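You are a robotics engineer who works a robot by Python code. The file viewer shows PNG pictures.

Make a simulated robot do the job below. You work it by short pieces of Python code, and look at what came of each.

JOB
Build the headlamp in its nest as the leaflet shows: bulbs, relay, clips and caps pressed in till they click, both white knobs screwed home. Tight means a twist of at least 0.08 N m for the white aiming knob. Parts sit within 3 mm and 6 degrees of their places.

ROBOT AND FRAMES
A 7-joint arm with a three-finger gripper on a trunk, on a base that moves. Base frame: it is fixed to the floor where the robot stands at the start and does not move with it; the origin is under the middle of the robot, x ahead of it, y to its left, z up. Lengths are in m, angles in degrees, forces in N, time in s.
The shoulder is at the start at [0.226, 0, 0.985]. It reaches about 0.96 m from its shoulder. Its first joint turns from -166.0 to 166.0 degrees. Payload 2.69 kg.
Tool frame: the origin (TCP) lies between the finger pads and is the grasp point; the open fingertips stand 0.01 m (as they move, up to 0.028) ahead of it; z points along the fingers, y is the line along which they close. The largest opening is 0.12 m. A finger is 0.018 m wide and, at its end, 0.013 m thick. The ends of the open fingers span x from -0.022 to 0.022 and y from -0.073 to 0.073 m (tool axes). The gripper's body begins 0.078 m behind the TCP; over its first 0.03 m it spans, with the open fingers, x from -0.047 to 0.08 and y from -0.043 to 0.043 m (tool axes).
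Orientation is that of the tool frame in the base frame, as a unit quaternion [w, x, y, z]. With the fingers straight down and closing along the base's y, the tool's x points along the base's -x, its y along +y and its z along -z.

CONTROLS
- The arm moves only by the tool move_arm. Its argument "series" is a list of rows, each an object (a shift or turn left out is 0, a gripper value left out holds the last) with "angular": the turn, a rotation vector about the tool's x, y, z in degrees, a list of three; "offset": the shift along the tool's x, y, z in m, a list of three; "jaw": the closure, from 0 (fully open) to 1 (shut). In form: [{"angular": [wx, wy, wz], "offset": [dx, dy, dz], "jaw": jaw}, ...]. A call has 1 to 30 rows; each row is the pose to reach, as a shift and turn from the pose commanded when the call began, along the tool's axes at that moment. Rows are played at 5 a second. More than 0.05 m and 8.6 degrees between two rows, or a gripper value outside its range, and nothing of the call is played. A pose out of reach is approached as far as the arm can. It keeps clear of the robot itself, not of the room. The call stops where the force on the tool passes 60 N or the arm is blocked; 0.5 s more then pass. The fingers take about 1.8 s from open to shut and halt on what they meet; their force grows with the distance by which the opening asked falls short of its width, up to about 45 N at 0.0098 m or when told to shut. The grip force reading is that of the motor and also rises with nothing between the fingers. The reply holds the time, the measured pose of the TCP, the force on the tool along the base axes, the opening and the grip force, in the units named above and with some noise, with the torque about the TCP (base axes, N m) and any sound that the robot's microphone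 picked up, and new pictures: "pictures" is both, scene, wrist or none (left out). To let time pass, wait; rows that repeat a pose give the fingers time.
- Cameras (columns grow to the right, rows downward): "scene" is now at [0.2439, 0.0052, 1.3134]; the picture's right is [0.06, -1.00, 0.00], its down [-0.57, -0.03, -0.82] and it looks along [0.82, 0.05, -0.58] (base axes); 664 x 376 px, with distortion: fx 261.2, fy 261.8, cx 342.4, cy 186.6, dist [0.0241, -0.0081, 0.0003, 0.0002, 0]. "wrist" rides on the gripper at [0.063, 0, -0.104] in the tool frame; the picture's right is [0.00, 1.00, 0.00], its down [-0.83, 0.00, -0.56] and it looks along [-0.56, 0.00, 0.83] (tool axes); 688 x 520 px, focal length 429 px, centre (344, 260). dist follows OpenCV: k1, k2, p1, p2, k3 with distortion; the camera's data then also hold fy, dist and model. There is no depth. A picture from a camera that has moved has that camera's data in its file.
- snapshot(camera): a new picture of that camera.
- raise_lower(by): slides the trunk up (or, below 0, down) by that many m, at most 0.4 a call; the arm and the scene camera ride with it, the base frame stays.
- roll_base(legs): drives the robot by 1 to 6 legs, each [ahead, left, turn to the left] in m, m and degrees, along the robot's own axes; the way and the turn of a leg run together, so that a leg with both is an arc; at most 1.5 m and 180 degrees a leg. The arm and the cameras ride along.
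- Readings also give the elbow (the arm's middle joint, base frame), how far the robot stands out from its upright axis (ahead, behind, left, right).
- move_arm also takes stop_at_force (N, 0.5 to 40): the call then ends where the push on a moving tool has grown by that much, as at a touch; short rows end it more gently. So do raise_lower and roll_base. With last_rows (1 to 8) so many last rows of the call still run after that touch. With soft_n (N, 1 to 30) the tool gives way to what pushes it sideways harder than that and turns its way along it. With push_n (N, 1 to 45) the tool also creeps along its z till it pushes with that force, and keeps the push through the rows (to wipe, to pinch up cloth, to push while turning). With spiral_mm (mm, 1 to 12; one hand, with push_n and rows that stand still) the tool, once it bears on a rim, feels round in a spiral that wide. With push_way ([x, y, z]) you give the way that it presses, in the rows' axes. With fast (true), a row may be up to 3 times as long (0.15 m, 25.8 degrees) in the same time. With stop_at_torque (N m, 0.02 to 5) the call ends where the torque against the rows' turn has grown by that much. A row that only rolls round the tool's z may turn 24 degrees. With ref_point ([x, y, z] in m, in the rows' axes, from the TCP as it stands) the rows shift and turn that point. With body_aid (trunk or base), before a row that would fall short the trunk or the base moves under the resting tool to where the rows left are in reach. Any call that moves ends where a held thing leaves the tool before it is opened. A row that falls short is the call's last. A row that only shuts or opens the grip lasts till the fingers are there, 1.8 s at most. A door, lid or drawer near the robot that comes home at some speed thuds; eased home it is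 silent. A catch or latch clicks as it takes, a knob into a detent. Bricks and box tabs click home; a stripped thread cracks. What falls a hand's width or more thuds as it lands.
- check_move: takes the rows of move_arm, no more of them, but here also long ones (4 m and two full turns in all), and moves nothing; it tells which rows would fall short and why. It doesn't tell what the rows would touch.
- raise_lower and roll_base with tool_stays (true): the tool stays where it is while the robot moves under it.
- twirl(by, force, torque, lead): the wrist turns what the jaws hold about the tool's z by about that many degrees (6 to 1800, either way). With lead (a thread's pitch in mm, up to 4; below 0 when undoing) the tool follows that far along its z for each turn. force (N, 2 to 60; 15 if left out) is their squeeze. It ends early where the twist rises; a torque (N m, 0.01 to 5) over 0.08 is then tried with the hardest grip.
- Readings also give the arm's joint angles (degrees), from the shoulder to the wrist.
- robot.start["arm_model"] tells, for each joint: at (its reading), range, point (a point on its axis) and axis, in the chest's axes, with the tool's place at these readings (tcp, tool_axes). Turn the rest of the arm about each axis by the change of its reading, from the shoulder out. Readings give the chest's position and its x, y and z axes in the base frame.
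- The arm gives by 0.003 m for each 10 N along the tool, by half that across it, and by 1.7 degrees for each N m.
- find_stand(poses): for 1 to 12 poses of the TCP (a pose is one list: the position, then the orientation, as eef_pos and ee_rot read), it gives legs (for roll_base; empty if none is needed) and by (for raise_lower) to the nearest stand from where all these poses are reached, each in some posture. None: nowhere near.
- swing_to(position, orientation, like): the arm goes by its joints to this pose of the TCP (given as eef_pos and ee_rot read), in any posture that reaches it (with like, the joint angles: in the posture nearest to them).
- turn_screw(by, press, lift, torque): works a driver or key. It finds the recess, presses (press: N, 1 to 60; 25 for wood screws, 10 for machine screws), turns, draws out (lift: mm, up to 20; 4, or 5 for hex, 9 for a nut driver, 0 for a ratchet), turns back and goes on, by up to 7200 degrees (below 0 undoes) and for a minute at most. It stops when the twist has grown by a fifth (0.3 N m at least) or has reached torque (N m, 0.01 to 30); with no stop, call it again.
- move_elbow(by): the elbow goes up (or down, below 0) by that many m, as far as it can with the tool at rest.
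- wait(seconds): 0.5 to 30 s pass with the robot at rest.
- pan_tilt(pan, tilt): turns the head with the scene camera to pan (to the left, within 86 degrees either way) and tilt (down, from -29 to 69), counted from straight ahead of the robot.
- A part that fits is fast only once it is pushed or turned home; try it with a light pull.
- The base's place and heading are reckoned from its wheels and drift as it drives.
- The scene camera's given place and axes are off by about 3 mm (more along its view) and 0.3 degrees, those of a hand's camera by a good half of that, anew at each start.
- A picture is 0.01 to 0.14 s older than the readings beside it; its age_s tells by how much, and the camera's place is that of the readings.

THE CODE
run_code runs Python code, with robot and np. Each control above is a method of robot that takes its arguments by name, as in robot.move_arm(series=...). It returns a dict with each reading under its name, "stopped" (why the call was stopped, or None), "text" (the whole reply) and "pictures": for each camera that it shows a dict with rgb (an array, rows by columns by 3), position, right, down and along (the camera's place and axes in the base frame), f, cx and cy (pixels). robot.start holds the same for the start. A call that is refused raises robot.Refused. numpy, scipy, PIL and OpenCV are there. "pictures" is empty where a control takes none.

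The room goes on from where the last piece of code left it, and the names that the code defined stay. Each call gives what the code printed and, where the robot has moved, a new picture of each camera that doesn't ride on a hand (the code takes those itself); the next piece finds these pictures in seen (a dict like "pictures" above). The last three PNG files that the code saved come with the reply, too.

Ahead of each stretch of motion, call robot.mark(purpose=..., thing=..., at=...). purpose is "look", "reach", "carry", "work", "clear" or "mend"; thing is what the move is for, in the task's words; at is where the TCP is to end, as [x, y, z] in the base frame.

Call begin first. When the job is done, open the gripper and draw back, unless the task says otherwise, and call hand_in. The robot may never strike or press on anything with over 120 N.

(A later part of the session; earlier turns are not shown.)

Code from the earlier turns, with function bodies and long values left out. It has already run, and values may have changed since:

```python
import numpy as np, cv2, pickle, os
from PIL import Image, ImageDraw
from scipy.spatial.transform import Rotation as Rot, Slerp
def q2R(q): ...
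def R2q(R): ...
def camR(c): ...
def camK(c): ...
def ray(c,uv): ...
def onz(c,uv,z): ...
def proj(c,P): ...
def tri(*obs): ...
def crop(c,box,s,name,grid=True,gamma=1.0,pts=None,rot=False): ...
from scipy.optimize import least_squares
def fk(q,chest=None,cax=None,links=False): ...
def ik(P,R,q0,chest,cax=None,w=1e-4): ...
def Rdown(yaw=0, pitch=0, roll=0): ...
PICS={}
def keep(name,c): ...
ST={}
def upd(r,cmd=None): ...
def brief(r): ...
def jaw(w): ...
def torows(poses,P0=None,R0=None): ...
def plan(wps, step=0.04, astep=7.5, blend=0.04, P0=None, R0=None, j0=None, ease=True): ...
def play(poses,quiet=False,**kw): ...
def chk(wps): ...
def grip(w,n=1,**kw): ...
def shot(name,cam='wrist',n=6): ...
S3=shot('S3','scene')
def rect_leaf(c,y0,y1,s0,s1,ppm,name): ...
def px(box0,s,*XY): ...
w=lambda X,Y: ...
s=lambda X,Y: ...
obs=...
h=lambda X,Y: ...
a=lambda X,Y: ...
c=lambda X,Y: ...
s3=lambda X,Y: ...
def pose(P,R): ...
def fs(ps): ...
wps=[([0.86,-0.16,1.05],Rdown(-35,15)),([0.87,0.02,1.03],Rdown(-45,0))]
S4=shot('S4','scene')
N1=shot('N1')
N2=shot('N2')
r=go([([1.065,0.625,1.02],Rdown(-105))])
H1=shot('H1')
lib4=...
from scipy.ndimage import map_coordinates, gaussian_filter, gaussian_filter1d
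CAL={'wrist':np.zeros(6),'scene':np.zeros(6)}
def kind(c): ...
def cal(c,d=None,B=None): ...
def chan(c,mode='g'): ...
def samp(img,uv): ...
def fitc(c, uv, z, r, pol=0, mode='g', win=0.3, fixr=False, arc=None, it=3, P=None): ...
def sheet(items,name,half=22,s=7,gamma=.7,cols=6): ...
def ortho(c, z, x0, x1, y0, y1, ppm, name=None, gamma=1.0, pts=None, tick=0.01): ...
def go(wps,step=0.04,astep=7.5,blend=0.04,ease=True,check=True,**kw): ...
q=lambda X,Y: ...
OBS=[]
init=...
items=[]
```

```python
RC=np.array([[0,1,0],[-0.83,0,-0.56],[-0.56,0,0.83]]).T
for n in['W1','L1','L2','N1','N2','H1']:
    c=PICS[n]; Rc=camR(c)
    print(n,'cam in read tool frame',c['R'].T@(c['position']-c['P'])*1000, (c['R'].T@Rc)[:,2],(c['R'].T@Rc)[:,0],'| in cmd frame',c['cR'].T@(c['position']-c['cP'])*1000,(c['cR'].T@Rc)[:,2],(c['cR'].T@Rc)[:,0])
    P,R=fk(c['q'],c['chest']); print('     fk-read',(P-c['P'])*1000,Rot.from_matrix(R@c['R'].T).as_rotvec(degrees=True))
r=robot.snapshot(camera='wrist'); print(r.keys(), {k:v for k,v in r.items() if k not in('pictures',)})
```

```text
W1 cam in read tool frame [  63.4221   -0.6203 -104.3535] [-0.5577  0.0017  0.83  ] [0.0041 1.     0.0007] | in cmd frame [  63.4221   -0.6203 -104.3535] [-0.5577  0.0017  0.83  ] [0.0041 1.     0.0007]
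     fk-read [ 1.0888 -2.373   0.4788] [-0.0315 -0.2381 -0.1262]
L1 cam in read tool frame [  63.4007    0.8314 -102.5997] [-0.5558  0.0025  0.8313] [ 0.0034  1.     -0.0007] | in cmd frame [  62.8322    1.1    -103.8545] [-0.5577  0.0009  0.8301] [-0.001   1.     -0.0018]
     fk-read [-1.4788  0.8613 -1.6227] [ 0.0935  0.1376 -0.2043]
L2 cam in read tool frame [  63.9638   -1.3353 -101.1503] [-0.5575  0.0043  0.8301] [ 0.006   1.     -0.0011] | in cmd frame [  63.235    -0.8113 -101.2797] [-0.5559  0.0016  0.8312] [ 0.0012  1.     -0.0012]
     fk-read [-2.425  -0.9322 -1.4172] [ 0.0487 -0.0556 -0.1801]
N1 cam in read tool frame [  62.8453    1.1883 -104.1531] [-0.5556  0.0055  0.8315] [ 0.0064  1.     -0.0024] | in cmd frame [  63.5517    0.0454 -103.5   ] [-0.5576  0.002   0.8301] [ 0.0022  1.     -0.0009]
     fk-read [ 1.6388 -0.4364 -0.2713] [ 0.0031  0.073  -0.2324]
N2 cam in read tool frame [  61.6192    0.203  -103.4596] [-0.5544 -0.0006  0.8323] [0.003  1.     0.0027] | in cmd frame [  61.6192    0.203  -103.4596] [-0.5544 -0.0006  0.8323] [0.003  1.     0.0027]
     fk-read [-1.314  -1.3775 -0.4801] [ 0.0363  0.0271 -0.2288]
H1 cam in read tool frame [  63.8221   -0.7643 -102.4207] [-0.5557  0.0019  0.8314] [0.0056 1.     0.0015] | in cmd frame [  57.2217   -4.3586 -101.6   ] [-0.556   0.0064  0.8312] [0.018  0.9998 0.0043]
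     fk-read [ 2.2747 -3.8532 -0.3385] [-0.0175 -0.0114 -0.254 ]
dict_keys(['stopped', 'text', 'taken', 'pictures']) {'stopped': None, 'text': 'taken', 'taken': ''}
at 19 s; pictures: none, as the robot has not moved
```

```python
lib5 = r'''
STAND={}
def ba(OBS,cur,posesd=(0.0003,0.03),ties=(),fixcal=False,verbose=True,priors=()):
    pics=sorted({o[0] for o in OBS}); names=sorted({o[1] for o in OBS}); sts=sorted({STAND[p] for p in pics}-{cur})
    P0={}
    for k in names:
        ob=[(cal(PICS[o[0]]),o[2]) for o in OBS if o[1]==k]
        P0[k]=tri(*ob)[0] if len(ob)>1 else onz(*ob[0],0.85)
    n0=12;n1=n0+3*len(sts);n2=n1+6*len(pics)
    x0=np.r_[CAL['wrist'],CAL['scene'],np.zeros(n2-n0),np.concatenate([P0[k] for k in names])]
    by={p:([names.index(o[1]) for o in OBS if o[0]==p],np.array([o[2] for o in OBS if o[0]==p]),np.array([o[3] if len(o)>3 else (0.2 if kind(PICS[p])=='wrist' else 0.25) for o in OBS if o[0]==p])) for p in pics}
    def cams(x):
        out={}
        for i,p in enumerate(pics):
            c=PICS[p]; d=x[:6] if kind(c)=='wrist' else x[6:12]
            B=None if STAND[p]==cur else x[n0+3*sts.index(STAND[p]):][:3]
            out[p]=cal(c,d+x[n1+6*i:n1+6*i+6],B)
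        return out
    def f(x,raw=False):
        X=x[n2:].reshape(-1,3); cs=cams(x); R=[]
        for p in pics:
            ix,uv,sd=by[p]; e=proj(cs[p],X[ix])-uv; R.append(e if raw else (e/sd[:,None]).ravel())
        if raw: return R
        if fixcal: R.append((x[:12]-x0[:12])/1e-6)
        else:
            R.append(x[:6]/np.r_[[0.0015]*3,[0.003]*3]);R.append(x[6:12]/np.r_[0.003,.003,.005,[0.005]*3])
        R.append(x[n0:n1]/0.02); R.append(x[n1:n2]/np.tile(np.r_[[posesd[0]]*3,[np.radians(posesd[1])]*3],len(pics)))
        for t in ties:
            z=X[[names.index(k) for k in t if k in names],2]; R.append((z-z.mean())/0.0001)
        for k,ax,val,sd in priors:
            if k in names: R.append([(X[names.index(k),ax]-val)/sd])
        return np.concatenate(R)
    s=least_squares(f,x0,x_scale=1e-3,loss='soft_l1',f_scale=2.)
    x=s.x; sd=np.sqrt(np.diag(np.linalg.pinv(s.jac.T@s.jac)))
    res=dict(pts={k:x[n2+3*i:n2+3*i+3] for i,k in enumerate(names)},wrist=x[:6],scene=x[6:12],cams=cams(x),stands={t:x[n0+3*i:n0+3*i+3] for i,t in enumerate(sts)},cost=s.cost,sd={k:sd[n2+3*i:n2+3*i+3] for i,k in enumerate(names)})
    if verbose:
        print('cost',round(s.cost,1),'n',2*len(OBS),'wrist mm',x[:3]*1e3,'+-',sd[:3]*1e3,'deg',np.degrees(x[3:6]),'+-',np.degrees(sd[3:6]));print('scene',x[6:9]*1e3,np.degrees(x[9:12]),res['stands'])
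        for i,(p,e) in enumerate(zip(pics,f(x,True))): print(' ',p,'rms',np.round(np.sqrt((e**2).mean()),2),'worst',names[by[p][0][int(np.abs(e).max(1).argmax())]],np.round(np.abs(e).max(),2),'dpose',np.round(x[n1+6*i:n1+6*i+3]*1e3,2),np.round(np.degrees(x[n1+6*i+3:n1+6*i+6]),2))
    return res
'''
open('lib5.py','w').write(lib5); exec(lib5)
STAND.update(W1=1,S3=1,S2=1,L1=1,S4=2,N1=2,N2=2,H1=2)
h4=lambda X,Y:px((150,80),12,X,Y); s4=lambda X,Y:px((300,110),8,X,Y)
items=[]
def addc(pn,k,uv,z,r,**kw):
    f=fitc(PICS[pn],uv,z,r,**kw); 
    global OBS
    OBS=[o for o in OBS if not(o[0]==pn and o[1]==k)]
    OBS.append((pn,k,f['uv'])); items.append((pn+k,PICS[pn],f['uv'],f['out'])); print(pn,k,f['C'],round(f['r'],4),round(f['res'],2)); return f
for k,uv in dict(hs1=q(851,400),hs2=q(844,623),hs3=q(839,802)).items(): addc('H1',k,uv,0.822,0.0085,pol=-1,win=.25)
for k,uv in dict(hs1=h4(637,540),hs2=h4(938,622),hs3=h4(1263,711)).items(): addc('S4',k,uv,0.822,0.0085,pol=-1,win=.3)
for k,uv in dict(hs1=h(697,552),hs2=h(985,637),hs3=h(1295,725)).items(): addc('S3',k,uv,0.822,0.0085,pol=-1,win=.3)
addc('W1','hs3',a(614,536),0.822,0.0085,pol=-1,win=.25)
for k,uv in dict(hNL=q(604,345),hFL=q(1110,363),hNR=q(615,913),hFR=q(1052,922),hKL=q(1208,572),hKR=q(1168,788)).items(): addc('H1',k,uv,0.86,0.008,pol=0,mode='s',win=.25)
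for k,uv in dict(hNR=a(902,254),hFR=a(400,1067),hKR=a(675,1268),hKL=a(1113,1343)).items(): addc('W1',k,uv,0.86,0.008,pol=0,mode='s',win=.25)
for k,uv in dict(hNL=h4(222,525),hFL=h4(614,170),hNR=h4(1042,820),hFR=h4(1438,333),hKL=h4(931,128),hKR=h4(1247,192)).items(): OBS.append(('S4',k,uv,0.6))
for pn,d in {'N1':dict(c4=q(1063,886),c3=q(1169,851),c2=q(1283,816)),'N2':dict(c4=q(1106,865),c3=q(1204,809),c2=q(1308,749)),'W1':dict(c4=c(245,92) if False else px((60,280),3.6,245,92),c3=px((60,280),3.6,369,92),c2=px((60,280),3.6,492,92),c1=px((60,280),3.6,617,93))}.items():
    for k,uv in d.items(): addc(pn,k,uv,0.84,0.006,pol=-1,mode='r',win=.25)
for k,uv in dict(c1=s4(689,134),c2=s4(827,138),c3=s4(966,144),c4=s4(1106,150)).items(): OBS.append(('S4',k,uv,0.6))
OBS+=[('N1','cNR',q(284,191),.5),('N2','cNR',q(203,405),.5),('S4','cNR',s4(1753,1222),.5),('S3','cNR',s(1690,1241),.5),
('N1','cFR',q(744,817),.5),('N2','cFR',q(781,857),.5),('S4','cFR',s4(1475,378),.5),('S3','cFR',s(1596,396),.5),('W1','cFR',w(148,1245),.5),
('W1','cFL',w(1745,1247),.5),('S3','cFL',s(343,337),.5),('S4','cFL',s4(209,323),.5),('H1','cFL',q(891,1070),.7)]
sheet(items,'a.png',half=18,s=6,cols=8,gamma=.6)
TIES=[('pNL','pFL','pNR','pFR'),('pKL','pKR'),('pCL','pCR'),('hs1','hs2','hs3'),('hNL','hFL','hNR','hFR'),('hKL','hKR'),('c1','c2','c3','c4'),('cNR','cFR','cFL')]
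for ps in[(0.00002,0.002),(0.0007,0.1)]:
    B=ba(OBS,2,posesd=ps,ties=TIES)
    for k,v in B['pts'].items(): print(k,v,B['sd'][k]*1e3)
```

```text
H1 hs1 [1.0443 0.5726 0.822 ] 0.0092 0.1
H1 hs2 [1.0233 0.499  0.822 ] 0.0093 0.1
H1 hs3 [1.0016 0.4236 0.822 ] 0.0092 0.13
S4 hs1 [1.051  0.5725 0.822 ] 0.0092 0.16
S4 hs2 [1.0309 0.501  0.822 ] 0.0092 0.09
S4 hs3 [1.0098 0.4274 0.822 ] 0.0091 0.1
S3 hs1 [1.0523 0.5721 0.822 ] 0.0095 0.12
S3 hs2 [1.0319 0.5005 0.822 ] 0.0094 0.11
S3 hs3 [1.011  0.4269 0.822 ] 0.0091 0.15
W1 hs3 [1.0145 0.4304 0.822 ] 0.0092 0.09
H1 hNL [0.9924 0.6148 0.86  ] 0.0084 0.12
H1 hFL [1.1133 0.5803 0.86  ] 0.0084 0.13
H1 hNR [0.9213 0.4248 0.86  ] 0.0084 0.14
H1 hFR [1.0699 0.3831 0.86  ] 0.0084 0.16
H1 hKL [1.1329 0.5139 0.86  ] 0.0094 0.12
H1 hKR [1.115  0.4363 0.86  ] 0.0095 0.14
W1 hNR [0.9436 0.4438 0.86  ] 0.0085 0.13
W1 hFR [1.0884 0.4011 0.86  ] 0.0082 0.15
W1 hKR [1.1327 0.4533 0.86  ] 0.0093 0.13
W1 hKL [1.1499 0.5295 0.86  ] 0.0092 0.12
N1 c4 [ 1.064  -0.0158  0.84  ] 0.0058 0.12
N1 c3 [1.064  0.0267 0.84  ] 0.0058 0.13
N1 c2 [1.064  0.0695 0.84  ] 0.0057 0.14
N2 c4 [ 1.0627 -0.0185  0.84  ] 0.0059 0.12
N2 c3 [1.0625 0.0245 0.84  ] 0.0059 0.13
N2 c2 [1.0627 0.067  0.84  ] 0.0059 0.16
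W1 c4 [ 1.0622 -0.022   0.84  ] 0.0056 0.1
W1 c3 [1.062  0.0204 0.84  ] 0.0054 0.12
W1 c2 [1.0621 0.0632 0.84  ] 0.0055 0.09
W1 c1 [1.062  0.1055 0.84  ] 0.0055 0.15
cost 92.4 n 168 wrist mm [-1.7966 -3.1424 -0.5205] +- [0.3985 1.039  1.3421] deg [-0.0396  0.4199 -0.2315] +- [0.0813 0.0466 0.0338]
scene [-1.6519 -2.8044 -2.883 ] [ 0.0113 -0.3073 -0.3497] {1: array([-0.0004,  0.0028, -0.0002])}
  H1 rms 2.03 worst cFL 9.04 dpose [ 0.  0. -0.] [-0.  0.  0.]
  N1 rms 0.51 worst pCR 1.22 dpose [-0.    0.03  0.01] [-0. -0.  0.]
  N2 rms 0.32 worst cNR 0.68 dpose [-0.   -0.03 -0.01] [ 0. -0. -0.]
  S3 rms 0.23 worst cNR 0.76 dpose [ 0. -0.  0.] [0. 0. 0.]
  S4 rms 0.3 worst cNR 1.26 dpose [-0.  0. -0.] [-0. -0. -0.]
  W1 rms 0.21 worst cFR 0.65 dpose [ 0. -0. -0.] [0. 0. 0.]
c1 [1.053  0.1133 0.8468] [0.5767 0.3297 1.6886]
c2 [1.0533 0.0716 0.8468] [0.5173 0.2452 1.6865]
c3 [1.0534 0.0301 0.8468] [0.5138 0.2684 1.6863]
c4 [ 1.0537 -0.0115  0.8468] [0.5257 0.3141 1.6871]
cFL [0.984  0.2553 0.8264] [0.7977 0.6017 1.907 ]
cFR [ 0.9857 -0.114   0.8264] [0.848  0.771  1.9077]
cNR [ 0.7367 -0.1152  0.8264] [0.4151 0.7388 1.9068]
hFL [1.1119 0.5887 0.8727] [0.2683 0.298  1.6771]
hFR [1.0721 0.4011 0.8727] [0.2701 0.2794 1.676 ]
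hKL [1.131  0.5258 0.8725] [0.249  0.3113 1.6943]
hKR [1.1146 0.4519 0.8725] [0.2542 0.2953 1.6927]
hNL [0.9972 0.6207 0.8727] [0.3847 0.3131 1.6769]
hNR [0.9314 0.4408 0.8728] [0.3204 0.2864 1.6715]
hs1 [1.0459 0.578  0.8285] [0.3134 0.2978 1.698 ]
hs2 [1.026  0.5061 0.8285] [0.3124 0.3165 1.6969]
hs3 [1.0054 0.4323 0.8285] [0.2938 0.2708 1.6931]
pCL [0.7684 0.0987 0.8677] [0.3189 0.3394 1.6566]
pCR [0.7649 0.0291 0.8677] [0.2989 0.3137 1.6535]
pFL [0.9154 0.1595 0.8746] [0.3778 0.2527 1.6421]
pFR [ 0.9283 -0.0292  0.8746] [0.4044 0.2802 1.6433]
pKL [0.9502 0.1051 0.8702] [0.4576 0.2473 1.6934]
pKR [0.9544 0.0308 0.8702] [0.4828 0.2715 1.6944]
pNL [0.7979 0.1586 0.8746] [0.3372 0.329  1.6434]
pNR [ 0.7842 -0.0304  0.8746] [0.3326 0.3381 1.6424]
cost 27.8 n 168 wrist mm [ 0.3175 -0.5177  0.5247] +- [0.977  1.235  1.3811] deg [-0.2058  0.2139 -0.0397] +- [0.1181 0.1003 0.1032]
scene [-1.0386 -3.8817 -3.5173] [ 0.1703 -0.303  -0.065 ] {1: array([-0.0008,  0.0022,  0.0014])}
  H1 rms 0.71 worst cFL 2.75 dpose [ 0.22  0.66 -0.6 ] [-0.2   0.09  0.07]
  N1 rms 0.12 worst cNR 0.31 dpose [-0.41  0.07  0.73] [ 0.07 -0.11 -0.09]
  N2 rms 0.15 worst cFR 0.57 dpose [-0.02 -0.91 -0.11] [ 0.04  0.08 -0.01]
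  S3 rms 0.1 worst cNR 0.26 dpose [ 0.26  0.02 -0.09] [ 0.01 -0.    0.  ]
  S4 rms 0.17 worst cNR 0.48 dpose [-0.32 -0.2   0.03] [ 0.01 -0.03 -0.01]
  W1 rms 0.18 worst cFR 0.69 dpose [ 0.27 -0.02  0.13] [-0.02 -0.    0.01]
c1 [1.0601 0.1117 0.8437] [1.5221 0.9527 2.0256]
c2 [1.0602 0.0696 0.8437] [1.5453 0.9935 2.0234]
c3 [1.0603 0.0276 0.8437] [1.5836 1.0932 2.0239]
c4 [ 1.0605 -0.0146  0.8437] [1.6292 1.2172 2.0246]
cFL [0.9872 0.2554 0.8266] [1.3135 1.0001 2.0027]
cFR [ 0.9888 -0.1156  0.8267] [1.5522 1.4833 2.0036]
cNR [ 0.7393 -0.116   0.8267] [1.3971 1.5928 2.0022]
hFL [1.1122 0.5849 0.8784] [1.0432 1.1791 1.8348]
hFR [1.0721 0.399  0.8783] [0.9445 0.9721 1.8353]
hKL [1.1309 0.5225 0.8782] [1.0098 1.1229 1.8319]
hKR [1.1143 0.4493 0.8782] [0.9616 1.045  1.8325]
hNL [0.9994 0.617  0.8784] [1.0774 1.2664 1.8344]
hNR [0.933  0.4388 0.8784] [1.0533 1.0628 1.829 ]
hs1 [1.0471 0.5743 0.8346] [1.0464 1.1991 1.9099]
hs2 [1.027  0.5031 0.8346] [1.0128 1.0985 1.9075]
hs3 [1.0062 0.43   0.8346] [0.995  1.029  1.9057]
pCL [0.7718 0.0984 0.8654] [1.221  1.0483 1.8048]
pCR [0.768  0.0282 0.8654] [1.238  1.1339 1.8021]
pFL [0.92   0.1593 0.8729] [1.2088 0.8799 1.7928]
pFR [ 0.9327 -0.0313  0.8729] [1.3397 1.1744 1.7943]
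pKL [0.9551 0.1043 0.8682] [1.2796 0.9123 1.87  ]
pKR [0.9594 0.0291 0.8682] [1.336  1.0378 1.8713]
pNL [0.8016 0.1588 0.8729] [1.192  0.9647 1.7933]
pNR [ 0.7873 -0.0318  0.8729] [1.2594 1.248  1.7929]
at 19 s; pictures: _t.png, a.png
```

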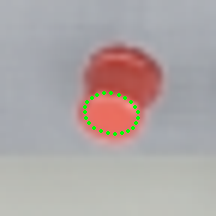

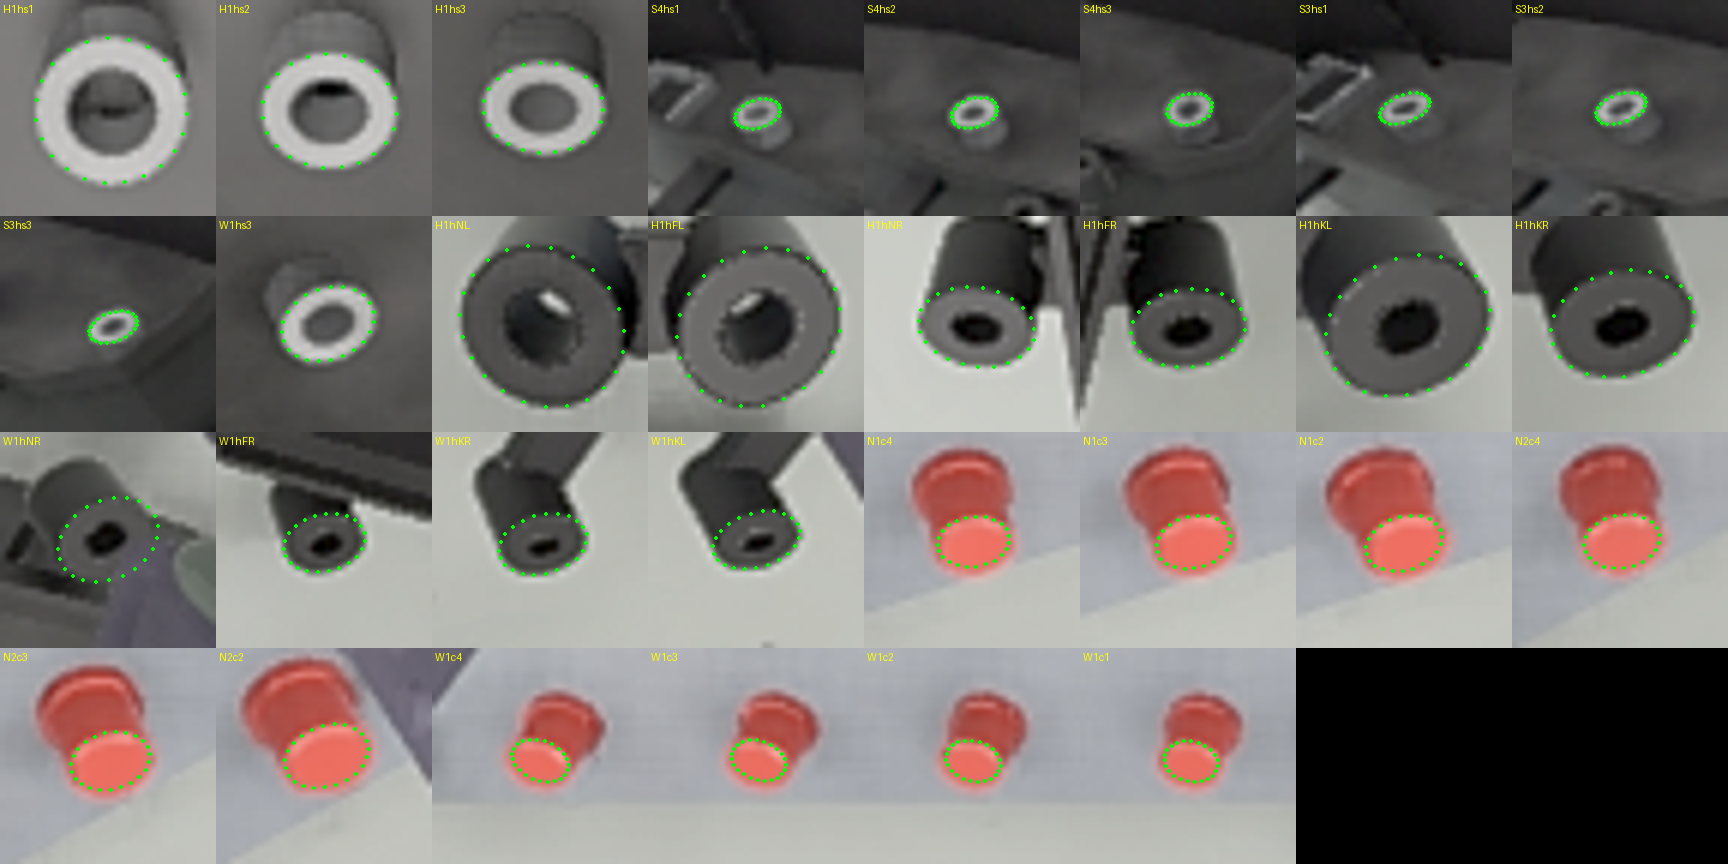

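```python
exec(open('lib4.py').read().split('def sheet')[1].split('def ortho')[0].join(['def sheet','']).replace("'/tmp/_t.png'","'/tmp/_t.bmp'"))
OBS=[o for o in OBS if not(o[0]=='H1' and o[1]=='cFL')]
for ps in[(0.00002,0.002),(0.0007,0.1)]:
    B=ba(OBS,2,posesd=ps,ties=TIES)
    print({k:list(np.round(v,4)) for k,v in B['pts'].items()}.__repr__().replace('np.float64',''))
crop(H1,(240,0,460,240),7,'a.png',gamma=.5);crop(H1,(180,190,500,420),5.5,'b.png',gamma=.5)
```

```text
cost 61.5 n 166 wrist mm [-1.8298 -2.7846 -0.3891] +- [0.3949 1.0189 1.3168] deg [ 0.0659  0.3922 -0.2532] +- [0.0823 0.0463 0.0336]
scene [-1.3638 -2.6005 -2.4747] [-0.0006 -0.3205 -0.3866] {1: array([-0.0003,  0.003 , -0.0005])}
  H1 rms 0.1 worst hFR 0.27 dpose [0. 0. 0.] [-0.  0.  0.]
  N1 rms 0.43 worst pCR 1.13 dpose [0.   0.03 0.01] [-0. -0.  0.]
  N2 rms 0.26 worst pNR 0.53 dpose [-0.01 -0.03 -0.01] [ 0. -0. -0.]
  S3 rms 0.2 worst cNR 0.45 dpose [ 0. -0.  0.] [0. 0. 0.]
  S4 rms 0.25 worst cNR 0.61 dpose [-0.  0. -0.] [-0. -0. -0.]
  W1 rms 0.17 worst cFR 0.77 dpose [ 0. -0. -0.] [0. 0. 0.]
{'c1': [(1.0527), (0.1132), (0.8464)], 'c2': [(1.053), (0.0715), (0.8464)], 'c3': [(1.0531), (0.03), (0.8464)], 'c4': [(1.0534), (-0.0116), (0.8464)], 'cFL': [(0.9805), (0.2543), (0.8298)], 'cFR': [(0.9828), (-0.1116), (0.8298)], 'cNR': [(0.7367), (-0.1134), (0.8298)], 'hFL': [(1.1118), (0.5887), (0.8722)], 'hFR': [(1.0719), (0.401), (0.8721)], 'hKL': [(1.131), (0.5256), (0.8718)], 'hKR': [(1.1145), (0.4517), (0.8718)], 'hNL': [(0.9969), (0.6206), (0.8722)], 'hNR': [(0.9312), (0.4407), (0.8723)], 'hs1': [(1.0457), (0.578), (0.8279)], 'hs2': [(1.0258), (0.5061), (0.8279)], 'hs3': [(1.0052), (0.4323), (0.8279)], 'pCL': [(0.7682), (0.0986), (0.8677)], 'pCR': [(0.7647), (0.029), (0.8677)], 'pFL': [(0.9151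), (0.1594), (0.8745)], 'pFR': [(0.9281), (-0.0292), (0.8745)], 'pKL': [(0.95), (0.1051), (0.8699)], 'pKR': [(0.9542), (0.0308), (0.8699)], 'pNL': [(0.7977), (0.1585), (0.8745)], 'pNR': [(0.784), (-0.0305), (0.8745)]}
cost 16.3 n 166 wrist mm [ 0.161 -1.098  0.102] +- [0.9796 1.3047 1.3672] deg [-0.0951  0.2188 -0.0685] +- [0.1133 0.1004 0.1039]
scene [-1.8253 -3.4933 -3.236 ] [ 0.1209 -0.2518 -0.1455] {1: array([-0.0005,  0.0026,  0.0009])}
  H1 rms 0.05 worst hNR 0.14 dpose [ 0.31  0.35 -0.26] [-0.07  0.09  0.09]
  N1 rms 0.11 worst cNR 0.29 dpose [-0.26  0.16  0.53] [ 0.05 -0.09 -0.09]
  N2 rms 0.13 worst cFR 0.45 dpose [-0.12 -0.82 -0.31] [ 0.01  0.06 -0.03]
  S3 rms 0.12 worst cNR 0.4 dpose [ 0.1   0.04 -0.02] [ 0.01  0.01 -0.  ]
  S4 rms 0.16 worst c2 0.4 dpose [-0.2  -0.2  -0.04] [ 0.   -0.04 -0.02]
  W1 rms 0.15 worst cFR 0.75 dpose [ 0.1  -0.01  0.08] [-0.03  0.   -0.  ]
{'c1': [(1.0579), (0.1123), (0.8445)], 'c2': [(1.0581), (0.0703), (0.8445)], 'c3': [(1.0581), (0.0284), (0.8445)], 'c4': [(1.0583), (-0.0136), (0.8445)], 'cFL': [(0.9849), (0.2549), (0.8287)], 'cFR': [(0.9862), (-0.1136), (0.8287)], 'cNR': [(0.7384), (-0.1144), (0.8287)], 'hFL': [(1.1128), (0.5861), (0.8761)], 'hFR': [(1.0725), (0.3999), (0.8761)], 'hKL': [(1.1315), (0.5236), (0.876)], 'hKR': [(1.1149), (0.4503), (0.876)], 'hNL': [(0.9993), (0.6184), (0.8761)], 'hNR': [(0.933), (0.4399), (0.8761)], 'hs1': [(1.0474), (0.5757), (0.8321)], 'hs2': [(1.0272), (0.5044), (0.8321)], 'hs3': [(1.0065), (0.4311), (0.8321)], 'pCL': [(0.7706), (0.0988), (0.8664)], 'pCR': [(0.7669), (0.0288), (0.8664)], 'pFL': [(0.9184), (0.1596), (0.8737)], 'pFR': [(0.9312), (-0.0304), (0.8737)], 'pKL': [(0.9535), (0.1048), (0.8689)], 'pKR': [(0.9578), (0.0298), (0.8689)], 'pNL': [(0.8004), (0.1591), (0.8737)], 'pNR': [(0.7862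), (-0.0311), (0.8737)]}
at 19 s; pictures: a.png, b.png
```

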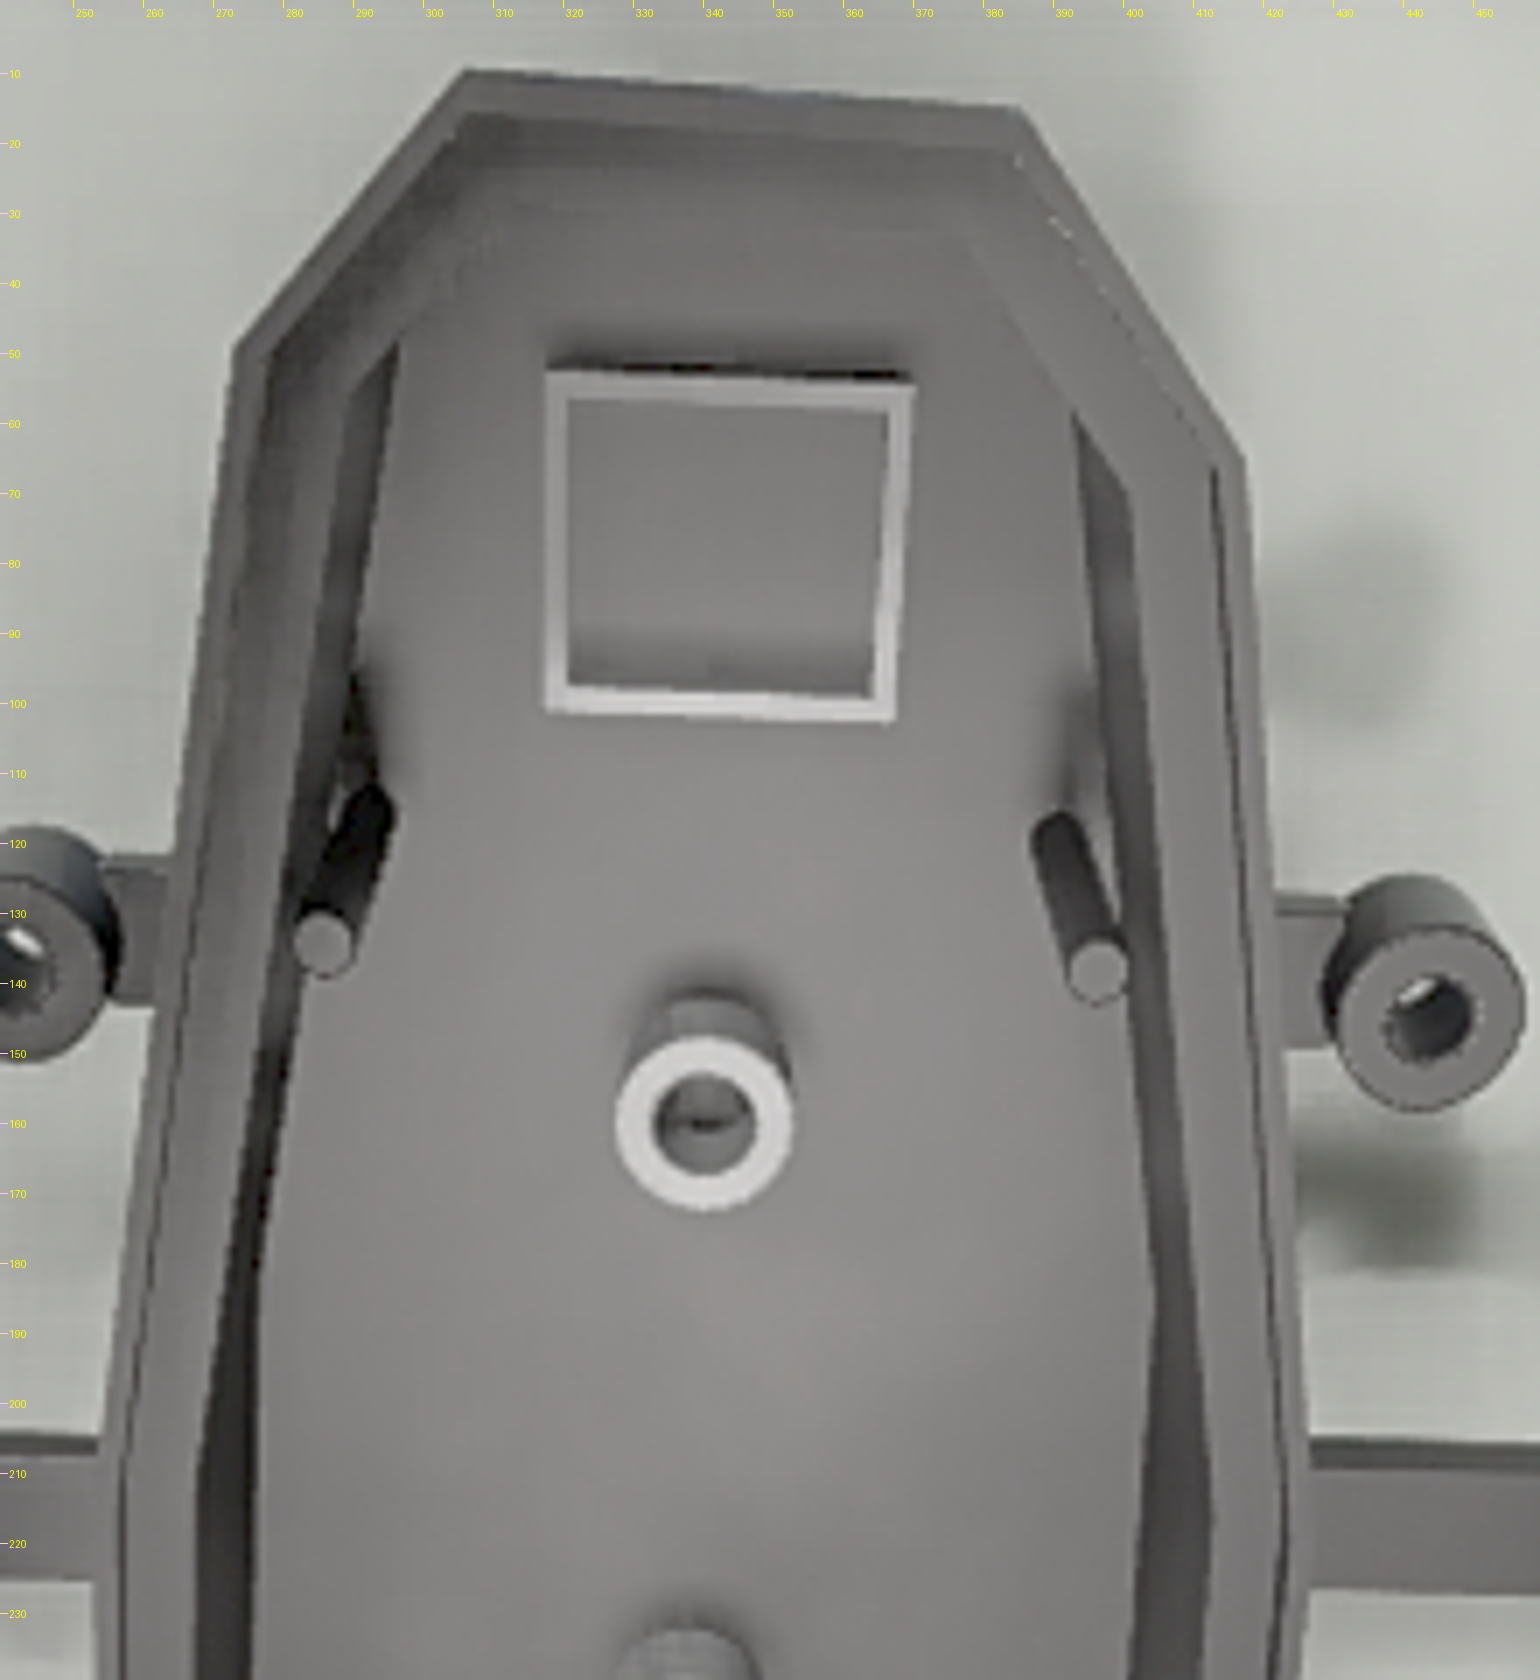

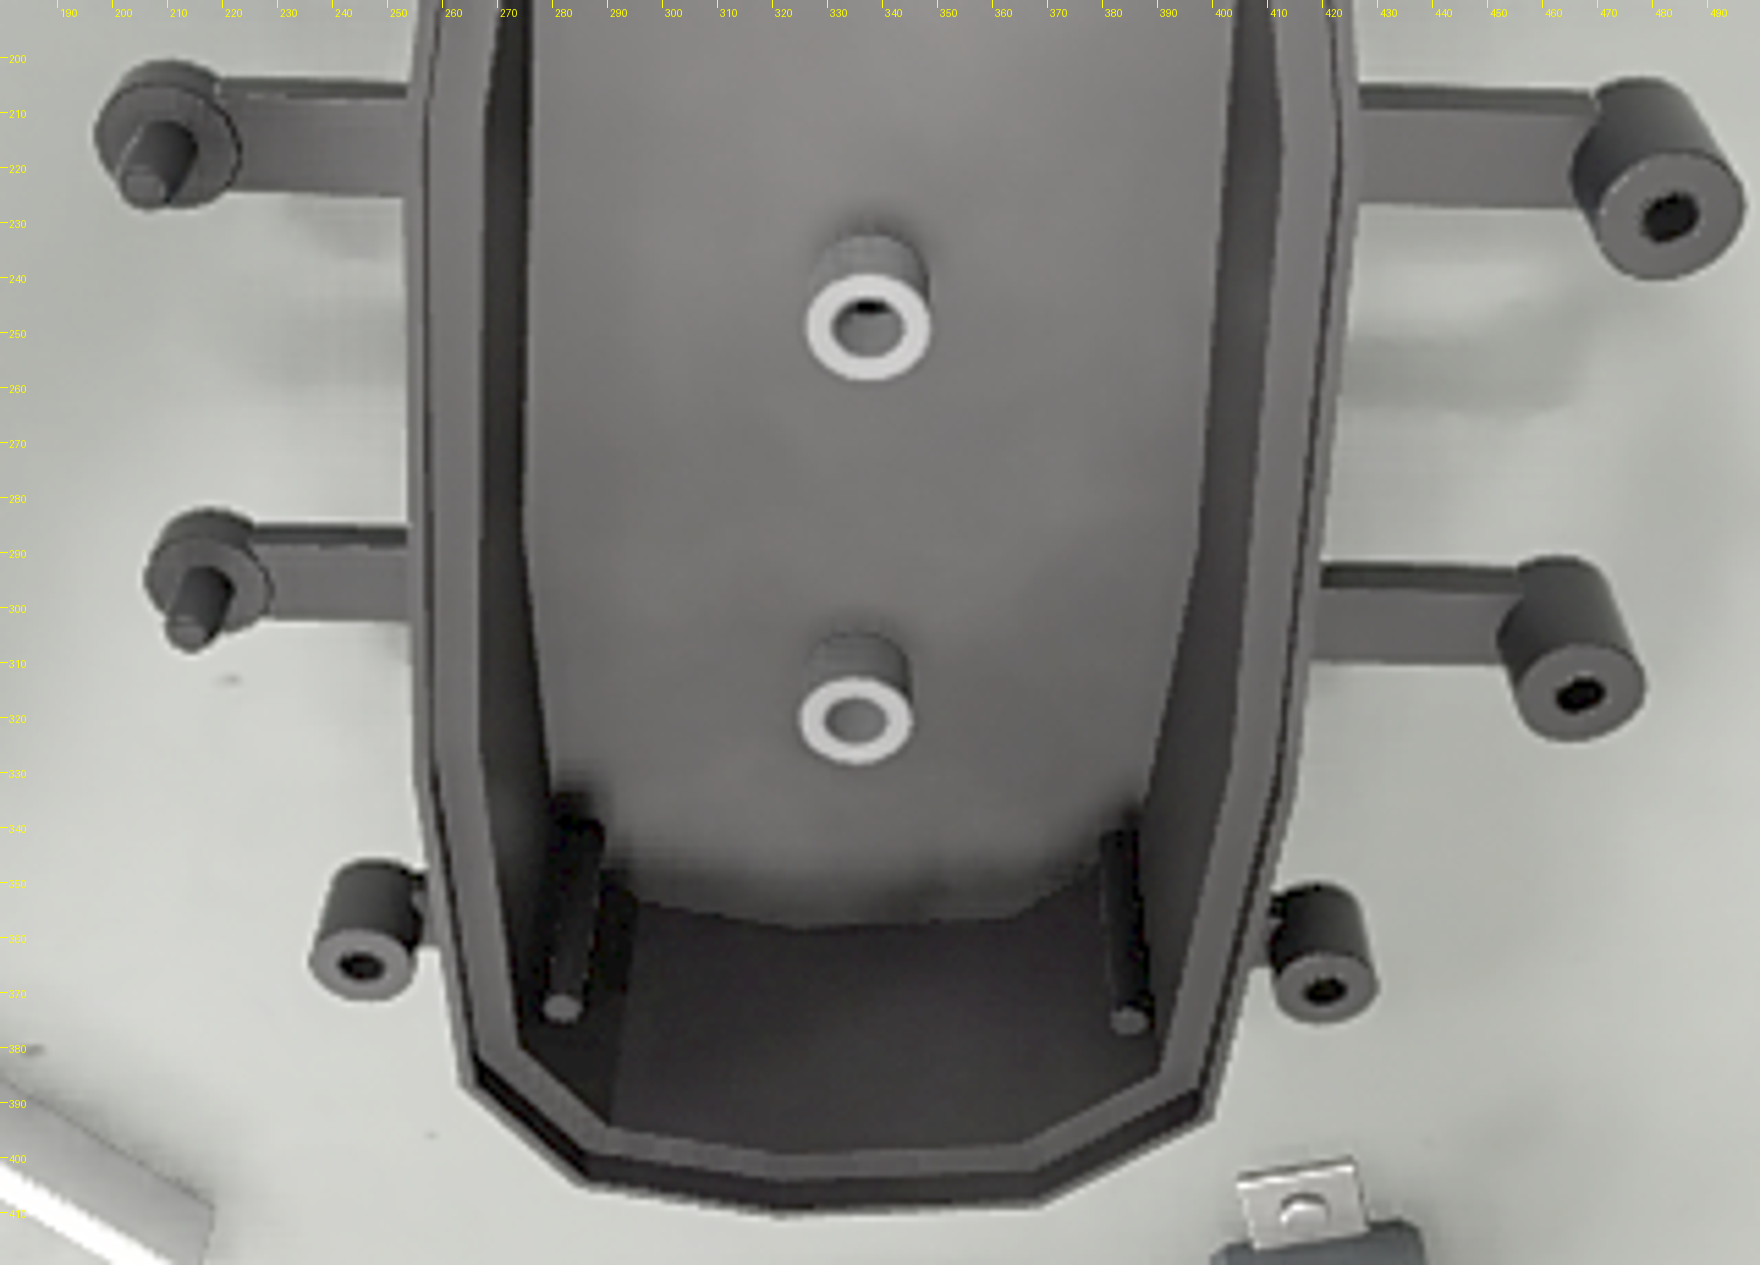

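```python
for i in range(4):
    r=robot.wait(seconds=0.5); c=robot.snapshot(camera='wrist')['pictures']['wrist']
    f=fitc(c,q(851,400),0.822,0.009,pol=-1,win=.25)
    print(r['t'],r['eef_pos'],r['ee_rot'],r['force'],r['chest position'],r['robot x, y, heading'],c['position'],c['along'],c['right'],f['uv'],f['C'])
print(H1['position'],H1['along'],H1['right'])
```

```text
19.5 [1.0604, 0.6194, 1.0195] [-0.001, 0.79, 0.614, -0.001] [-0.2, -0.2, -0.2] [0.4549, 0.177, 0.9849] [0.3266, 0.1791, 0.0] [1.0756 0.6813 1.1219] [-0.1374 -0.5384 -0.8314] [ 0.9705 -0.2412 -0.0041] [339.9724 160.0457] [1.0443 0.5726 0.822 ]
20.0 [1.0604, 0.6194, 1.0194] [-0.001, 0.79, 0.614, -0.001] [0.6, -0.4, 0.0] [0.4549, 0.177, 0.9849] [0.3266, 0.1791, 0.0] [1.0756 0.6813 1.1218] [-0.1374 -0.5385 -0.8314] [ 0.9705 -0.2411 -0.0042] [339.9707 160.0779] [1.0443 0.5726 0.822 ]
20.5 [1.0604, 0.6194, 1.0194] [-0.001, 0.79, 0.614, -0.001] [-0.3, 0.0, 0.5] [0.4549, 0.177, 0.9849] [0.3266, 0.1791, 0.0] [1.0756 0.6813 1.1217] [-0.1375 -0.5385 -0.8314] [ 0.9705 -0.2411 -0.0043] [339.9822 160.0788] [1.0443 0.5727 0.822 ]
21.0 [1.0604, 0.6194, 1.0194] [-0.001, 0.79, 0.614, -0.001] [0.1, -0.4, 0.1] [0.4549, 0.177, 0.9849] [0.3266, 0.1791, 0.0] [1.0756 0.6813 1.1218] [-0.1375 -0.5385 -0.8314] [ 0.9705 -0.2412 -0.0043] [339.9796 160.0624] [1.0443 0.5726 0.822 ]
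[1.0756 0.6814 1.1216] [-0.1377 -0.5387 -0.8312] [ 0.9705 -0.2414 -0.0043]
at 21 s; pictures: scene
```

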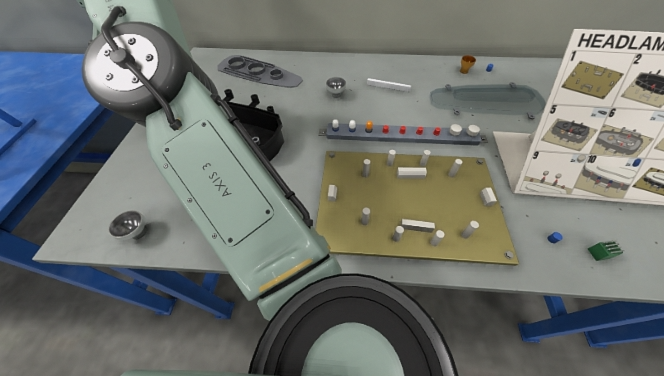

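```python
C=B['cams']; A7=lambda X,Y:px((240,0),7,X,Y); B5=lambda X,Y:px((180,190),5.5,X,Y)
print('rim FR',tri((C['H1'],B5(1213,1119)),(C['W1'],a(255,958)),(C['S4'],h4(1537,408))))
print('rim tipN',tri((C['H1'],A7(463,69)),(C['S4'],h4(100,378))))
print('rim tipF',tri((C['H1'],A7(1019,107)),(C['S4'],h4(96,325))))
print('ledge FR',tri((C['H1'],B5(1158,1071)),(C['W1'],a(290,893))))
print('ledge NR',tri((C['H1'],B5(521,1047)),(C['W1'],a(655,322))))
print('post FR',tri((C['H1'],B5(1129,1019)),(C['W1'],a(294,831))))
print('post FL',tri((C['H1'],A7(1098,971)),(C['S4'],h4(574,303))))
print('nipple L',tri((C['H1'],B5(144,185)),(C['S4'],h4(395,718))))
print('relay corner',tri((C['H1'],A7(894,722)),(C['S4'],h4(548,462))))
print('bottom',tri((C['W1'],a(531,114)),(C['S4'],h4(1315,995))),tri((C['W1'],a(354,166)),(C['S4'],h4(1440,970))))
# table spots
print('spot',tri((C['N1'],q(687,857)),(C['N2'],q(748,902)),(C['S4'],s4(1573,366)),(C['S3'],s(1708,380))))
print('spot',tri((C['N1'],q(393,563)),(C['N2'],q(404,695)),(C['S4'],s4(1819,845))))
print('spot',tri((C['N1'],q(893,1043)),(C['N2'],q(1005,1042)),(C['S4'],s4(1381,38)),(C['S3'],s(1591,50))))
pt=B['pts']
def rigid2(A,Bq):
    A=np.array(A)[:,:2];Bq=np.array(Bq)[:,:2];a0=A.mean(0);b0=Bq.mean(0);H=(A-a0).T@(Bq-b0);t=np.arctan2(H[0,1]-H[1,0],H[0,0]+H[1,1]);R=np.array([[np.cos(t),-np.sin(t)],[np.sin(t),np.cos(t)]]);T=b0-R@a0
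    return t,R,T,(A@R.T+T-Bq)
ks=['NL','FL','NR','FR','KL','KR']
t,R2,T2,e=rigid2([pt['h'+k] for k in ks],[pt['p'+k] for k in ks]);print(np.degrees(t),T2,e*1e3)
toN=lambda P:np.r_[R2@P[:2]+T2,P[2]]
for k in('hs1','hs2','hs3'):print(k,toN(pt[k]))
outer=[A7(463,69),A7(232,347),B5(402,170),B5(415,775),B5(461,1083),B5(583,1189),B5(780,1217),B5(1040,1207),B5(1213,1119),B5(1297,790),B5(1362,150),A7(1246,459),A7(1019,107)]
for uv in outer: print(toN(onz(C['H1'],uv,0.874)))
print('inner')
for uv in [A7(345,398),A7(197,1450),B5(480,760),B5(521,1047),B5(1158,1071),B5(1233,765),A7(1213,1510),A7(1131,490)]: print(toN(onz(C['H1'],uv,0.868)))
print('relay'); 
for uv in [A7(566,398),A7(890,412),A7(873,698),A7(566,684)]: print(toN(onz(C['H1'],uv,0.826)))
```

```text
rim FR (array([1.0508, 0.3748, 0.876 ]), [0.24, 0.04, 0.1])
rim tipN (array([1.0519, 0.6722, 0.8658]), [4.02, 0.88])
rim tipF (array([1.0794, 0.6705, 0.8679]), [35.15, 7.46])
ledge FR (array([1.0438, 0.3802, 0.8698]), [0.1, 0.07])
ledge NR (array([0.9469, 0.4117, 0.8707]), [0.91, 0.79])
post FR (array([1.0402, 0.3824, 0.8601]), [0.01, 0.0])
post FL (array([1.0872, 0.5917, 0.861 ]), [0.12, 0.03])
nipple L (array([0.9545, 0.5689, 0.8716]), [0.77, 0.24])
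relay corner (array([1.0742, 0.6081, 0.8281]), [0.42, 0.11])
bottom (array([0.9424, 0.4083, 0.8205]), [0.98, 0.47]) (array([0.9517, 0.3857, 0.8189]), [0.52, 0.25])
spot (array([ 1.0027, -0.15  ,  0.8187]), [0.04, 0.59, 0.15, 0.11])
spot (array([ 0.8434, -0.1691,  0.8176]), [0.18, 0.33, 0.09])
spot (array([ 1.1525, -0.1273,  0.8156]), [0.28, 0.58, 0.18, 0.19])
16.13382549077984 [ 0.0121 -0.7127] [[-0.1261 -0.0559]
 [-0.1498 -0.031 ]
 [-0.0709  0.2583]
 [ 0.0922 -0.0376]
 [ 0.052  -0.049 ]
 [ 0.2026 -0.0849]]
hs1 [0.8583 0.1314 0.8321]
hs2 [0.8588 0.0573 0.8321]
hs3 [ 0.8592 -0.0189  0.8321]
[0.8381 0.2249 0.874 ]
[0.8207 0.2063 0.874 ]
[0.8023 0.104  0.874 ]
[0.7965 0.0062 0.874 ]
[ 0.7988 -0.0595  0.874 ]
[ 0.8171 -0.0849  0.874 ]
[ 0.8494 -0.0908  0.874 ]
[ 0.8921 -0.0865  0.874 ]
[ 0.9181 -0.0634  0.874 ]
[0.922  0.0083 0.874 ]
[0.916  0.1112 0.874 ]
[0.8973 0.2016 0.874 ]
[0.8779 0.2242 0.874 ]
inner
[0.8284 0.2022 0.868 ]
[0.8117 0.1113 0.868 ]
[0.8047 0.0038 0.868 ]
[ 0.8075 -0.0578  0.868 ]
[ 0.9095 -0.0594  0.868 ]
[0.9137 0.0072 0.868 ]
[0.9077 0.1088 0.868 ]
[0.8896 0.1981 0.868 ]
relay
[0.8436 0.1965 0.826 ]
[0.8727 0.1965 0.826 ]
[0.8728 0.1717 0.826 ]
[0.8438 0.1718 0.826 ]
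at 21 s; pictures: none, as the robot has not moved
```

```python
CAL['wrist']=B['wrist'].copy();CAL['scene']=B['scene'].copy()
fromN=lambda P:np.r_[R2.T@(np.array(P[:2])-T2),P[2]]
HM={k:toN(pt[k]) for k in pt if k[0]=='h'}  # housing model, nest xy, z as on the table
NEST={k:pt[k].copy() for k in pt if k[0]=='p'}
G=fromN([0.9145,0.065,0.878]);print(G)
upd(ST['r'])
robot.mark(purpose='reach',thing='housing',at=list(G))
r=go([(G+[0,0.01,0.075],Rdown(-102.8),jaw(0.04)),(G+[0,0,0.045],None,None)],step=0.03)
print(r['elbow'])
H2=shot('H2');STAND['H2']=2
crop(H2,(0,0,688,520),2.5,'a.png',gamma=.6,pts=proj(cal(H2),[pt[k] for k in pt if k[0]=='h']+[G-[0,0,.002]]))
```

```text
[1.0829 0.4963 0.878 ]
t 22.9 P [1.0822, 0.498, 0.9238] ypr [-102.9   -0.3    0.1] F [-0.8, -0.7, -0.4] T [0.03, 0.0, 0.0] w 0.0398 g 0.0 q [3.9, 110.5, -92.0, 66.7, -70.4, 95.9, -13.2]  
   > joints allow a turn about the tool's z of: [190.0, -160.0]
[0.8968, 0.1901, 1.1082]
at 23 s; pictures: scene, a.png
```

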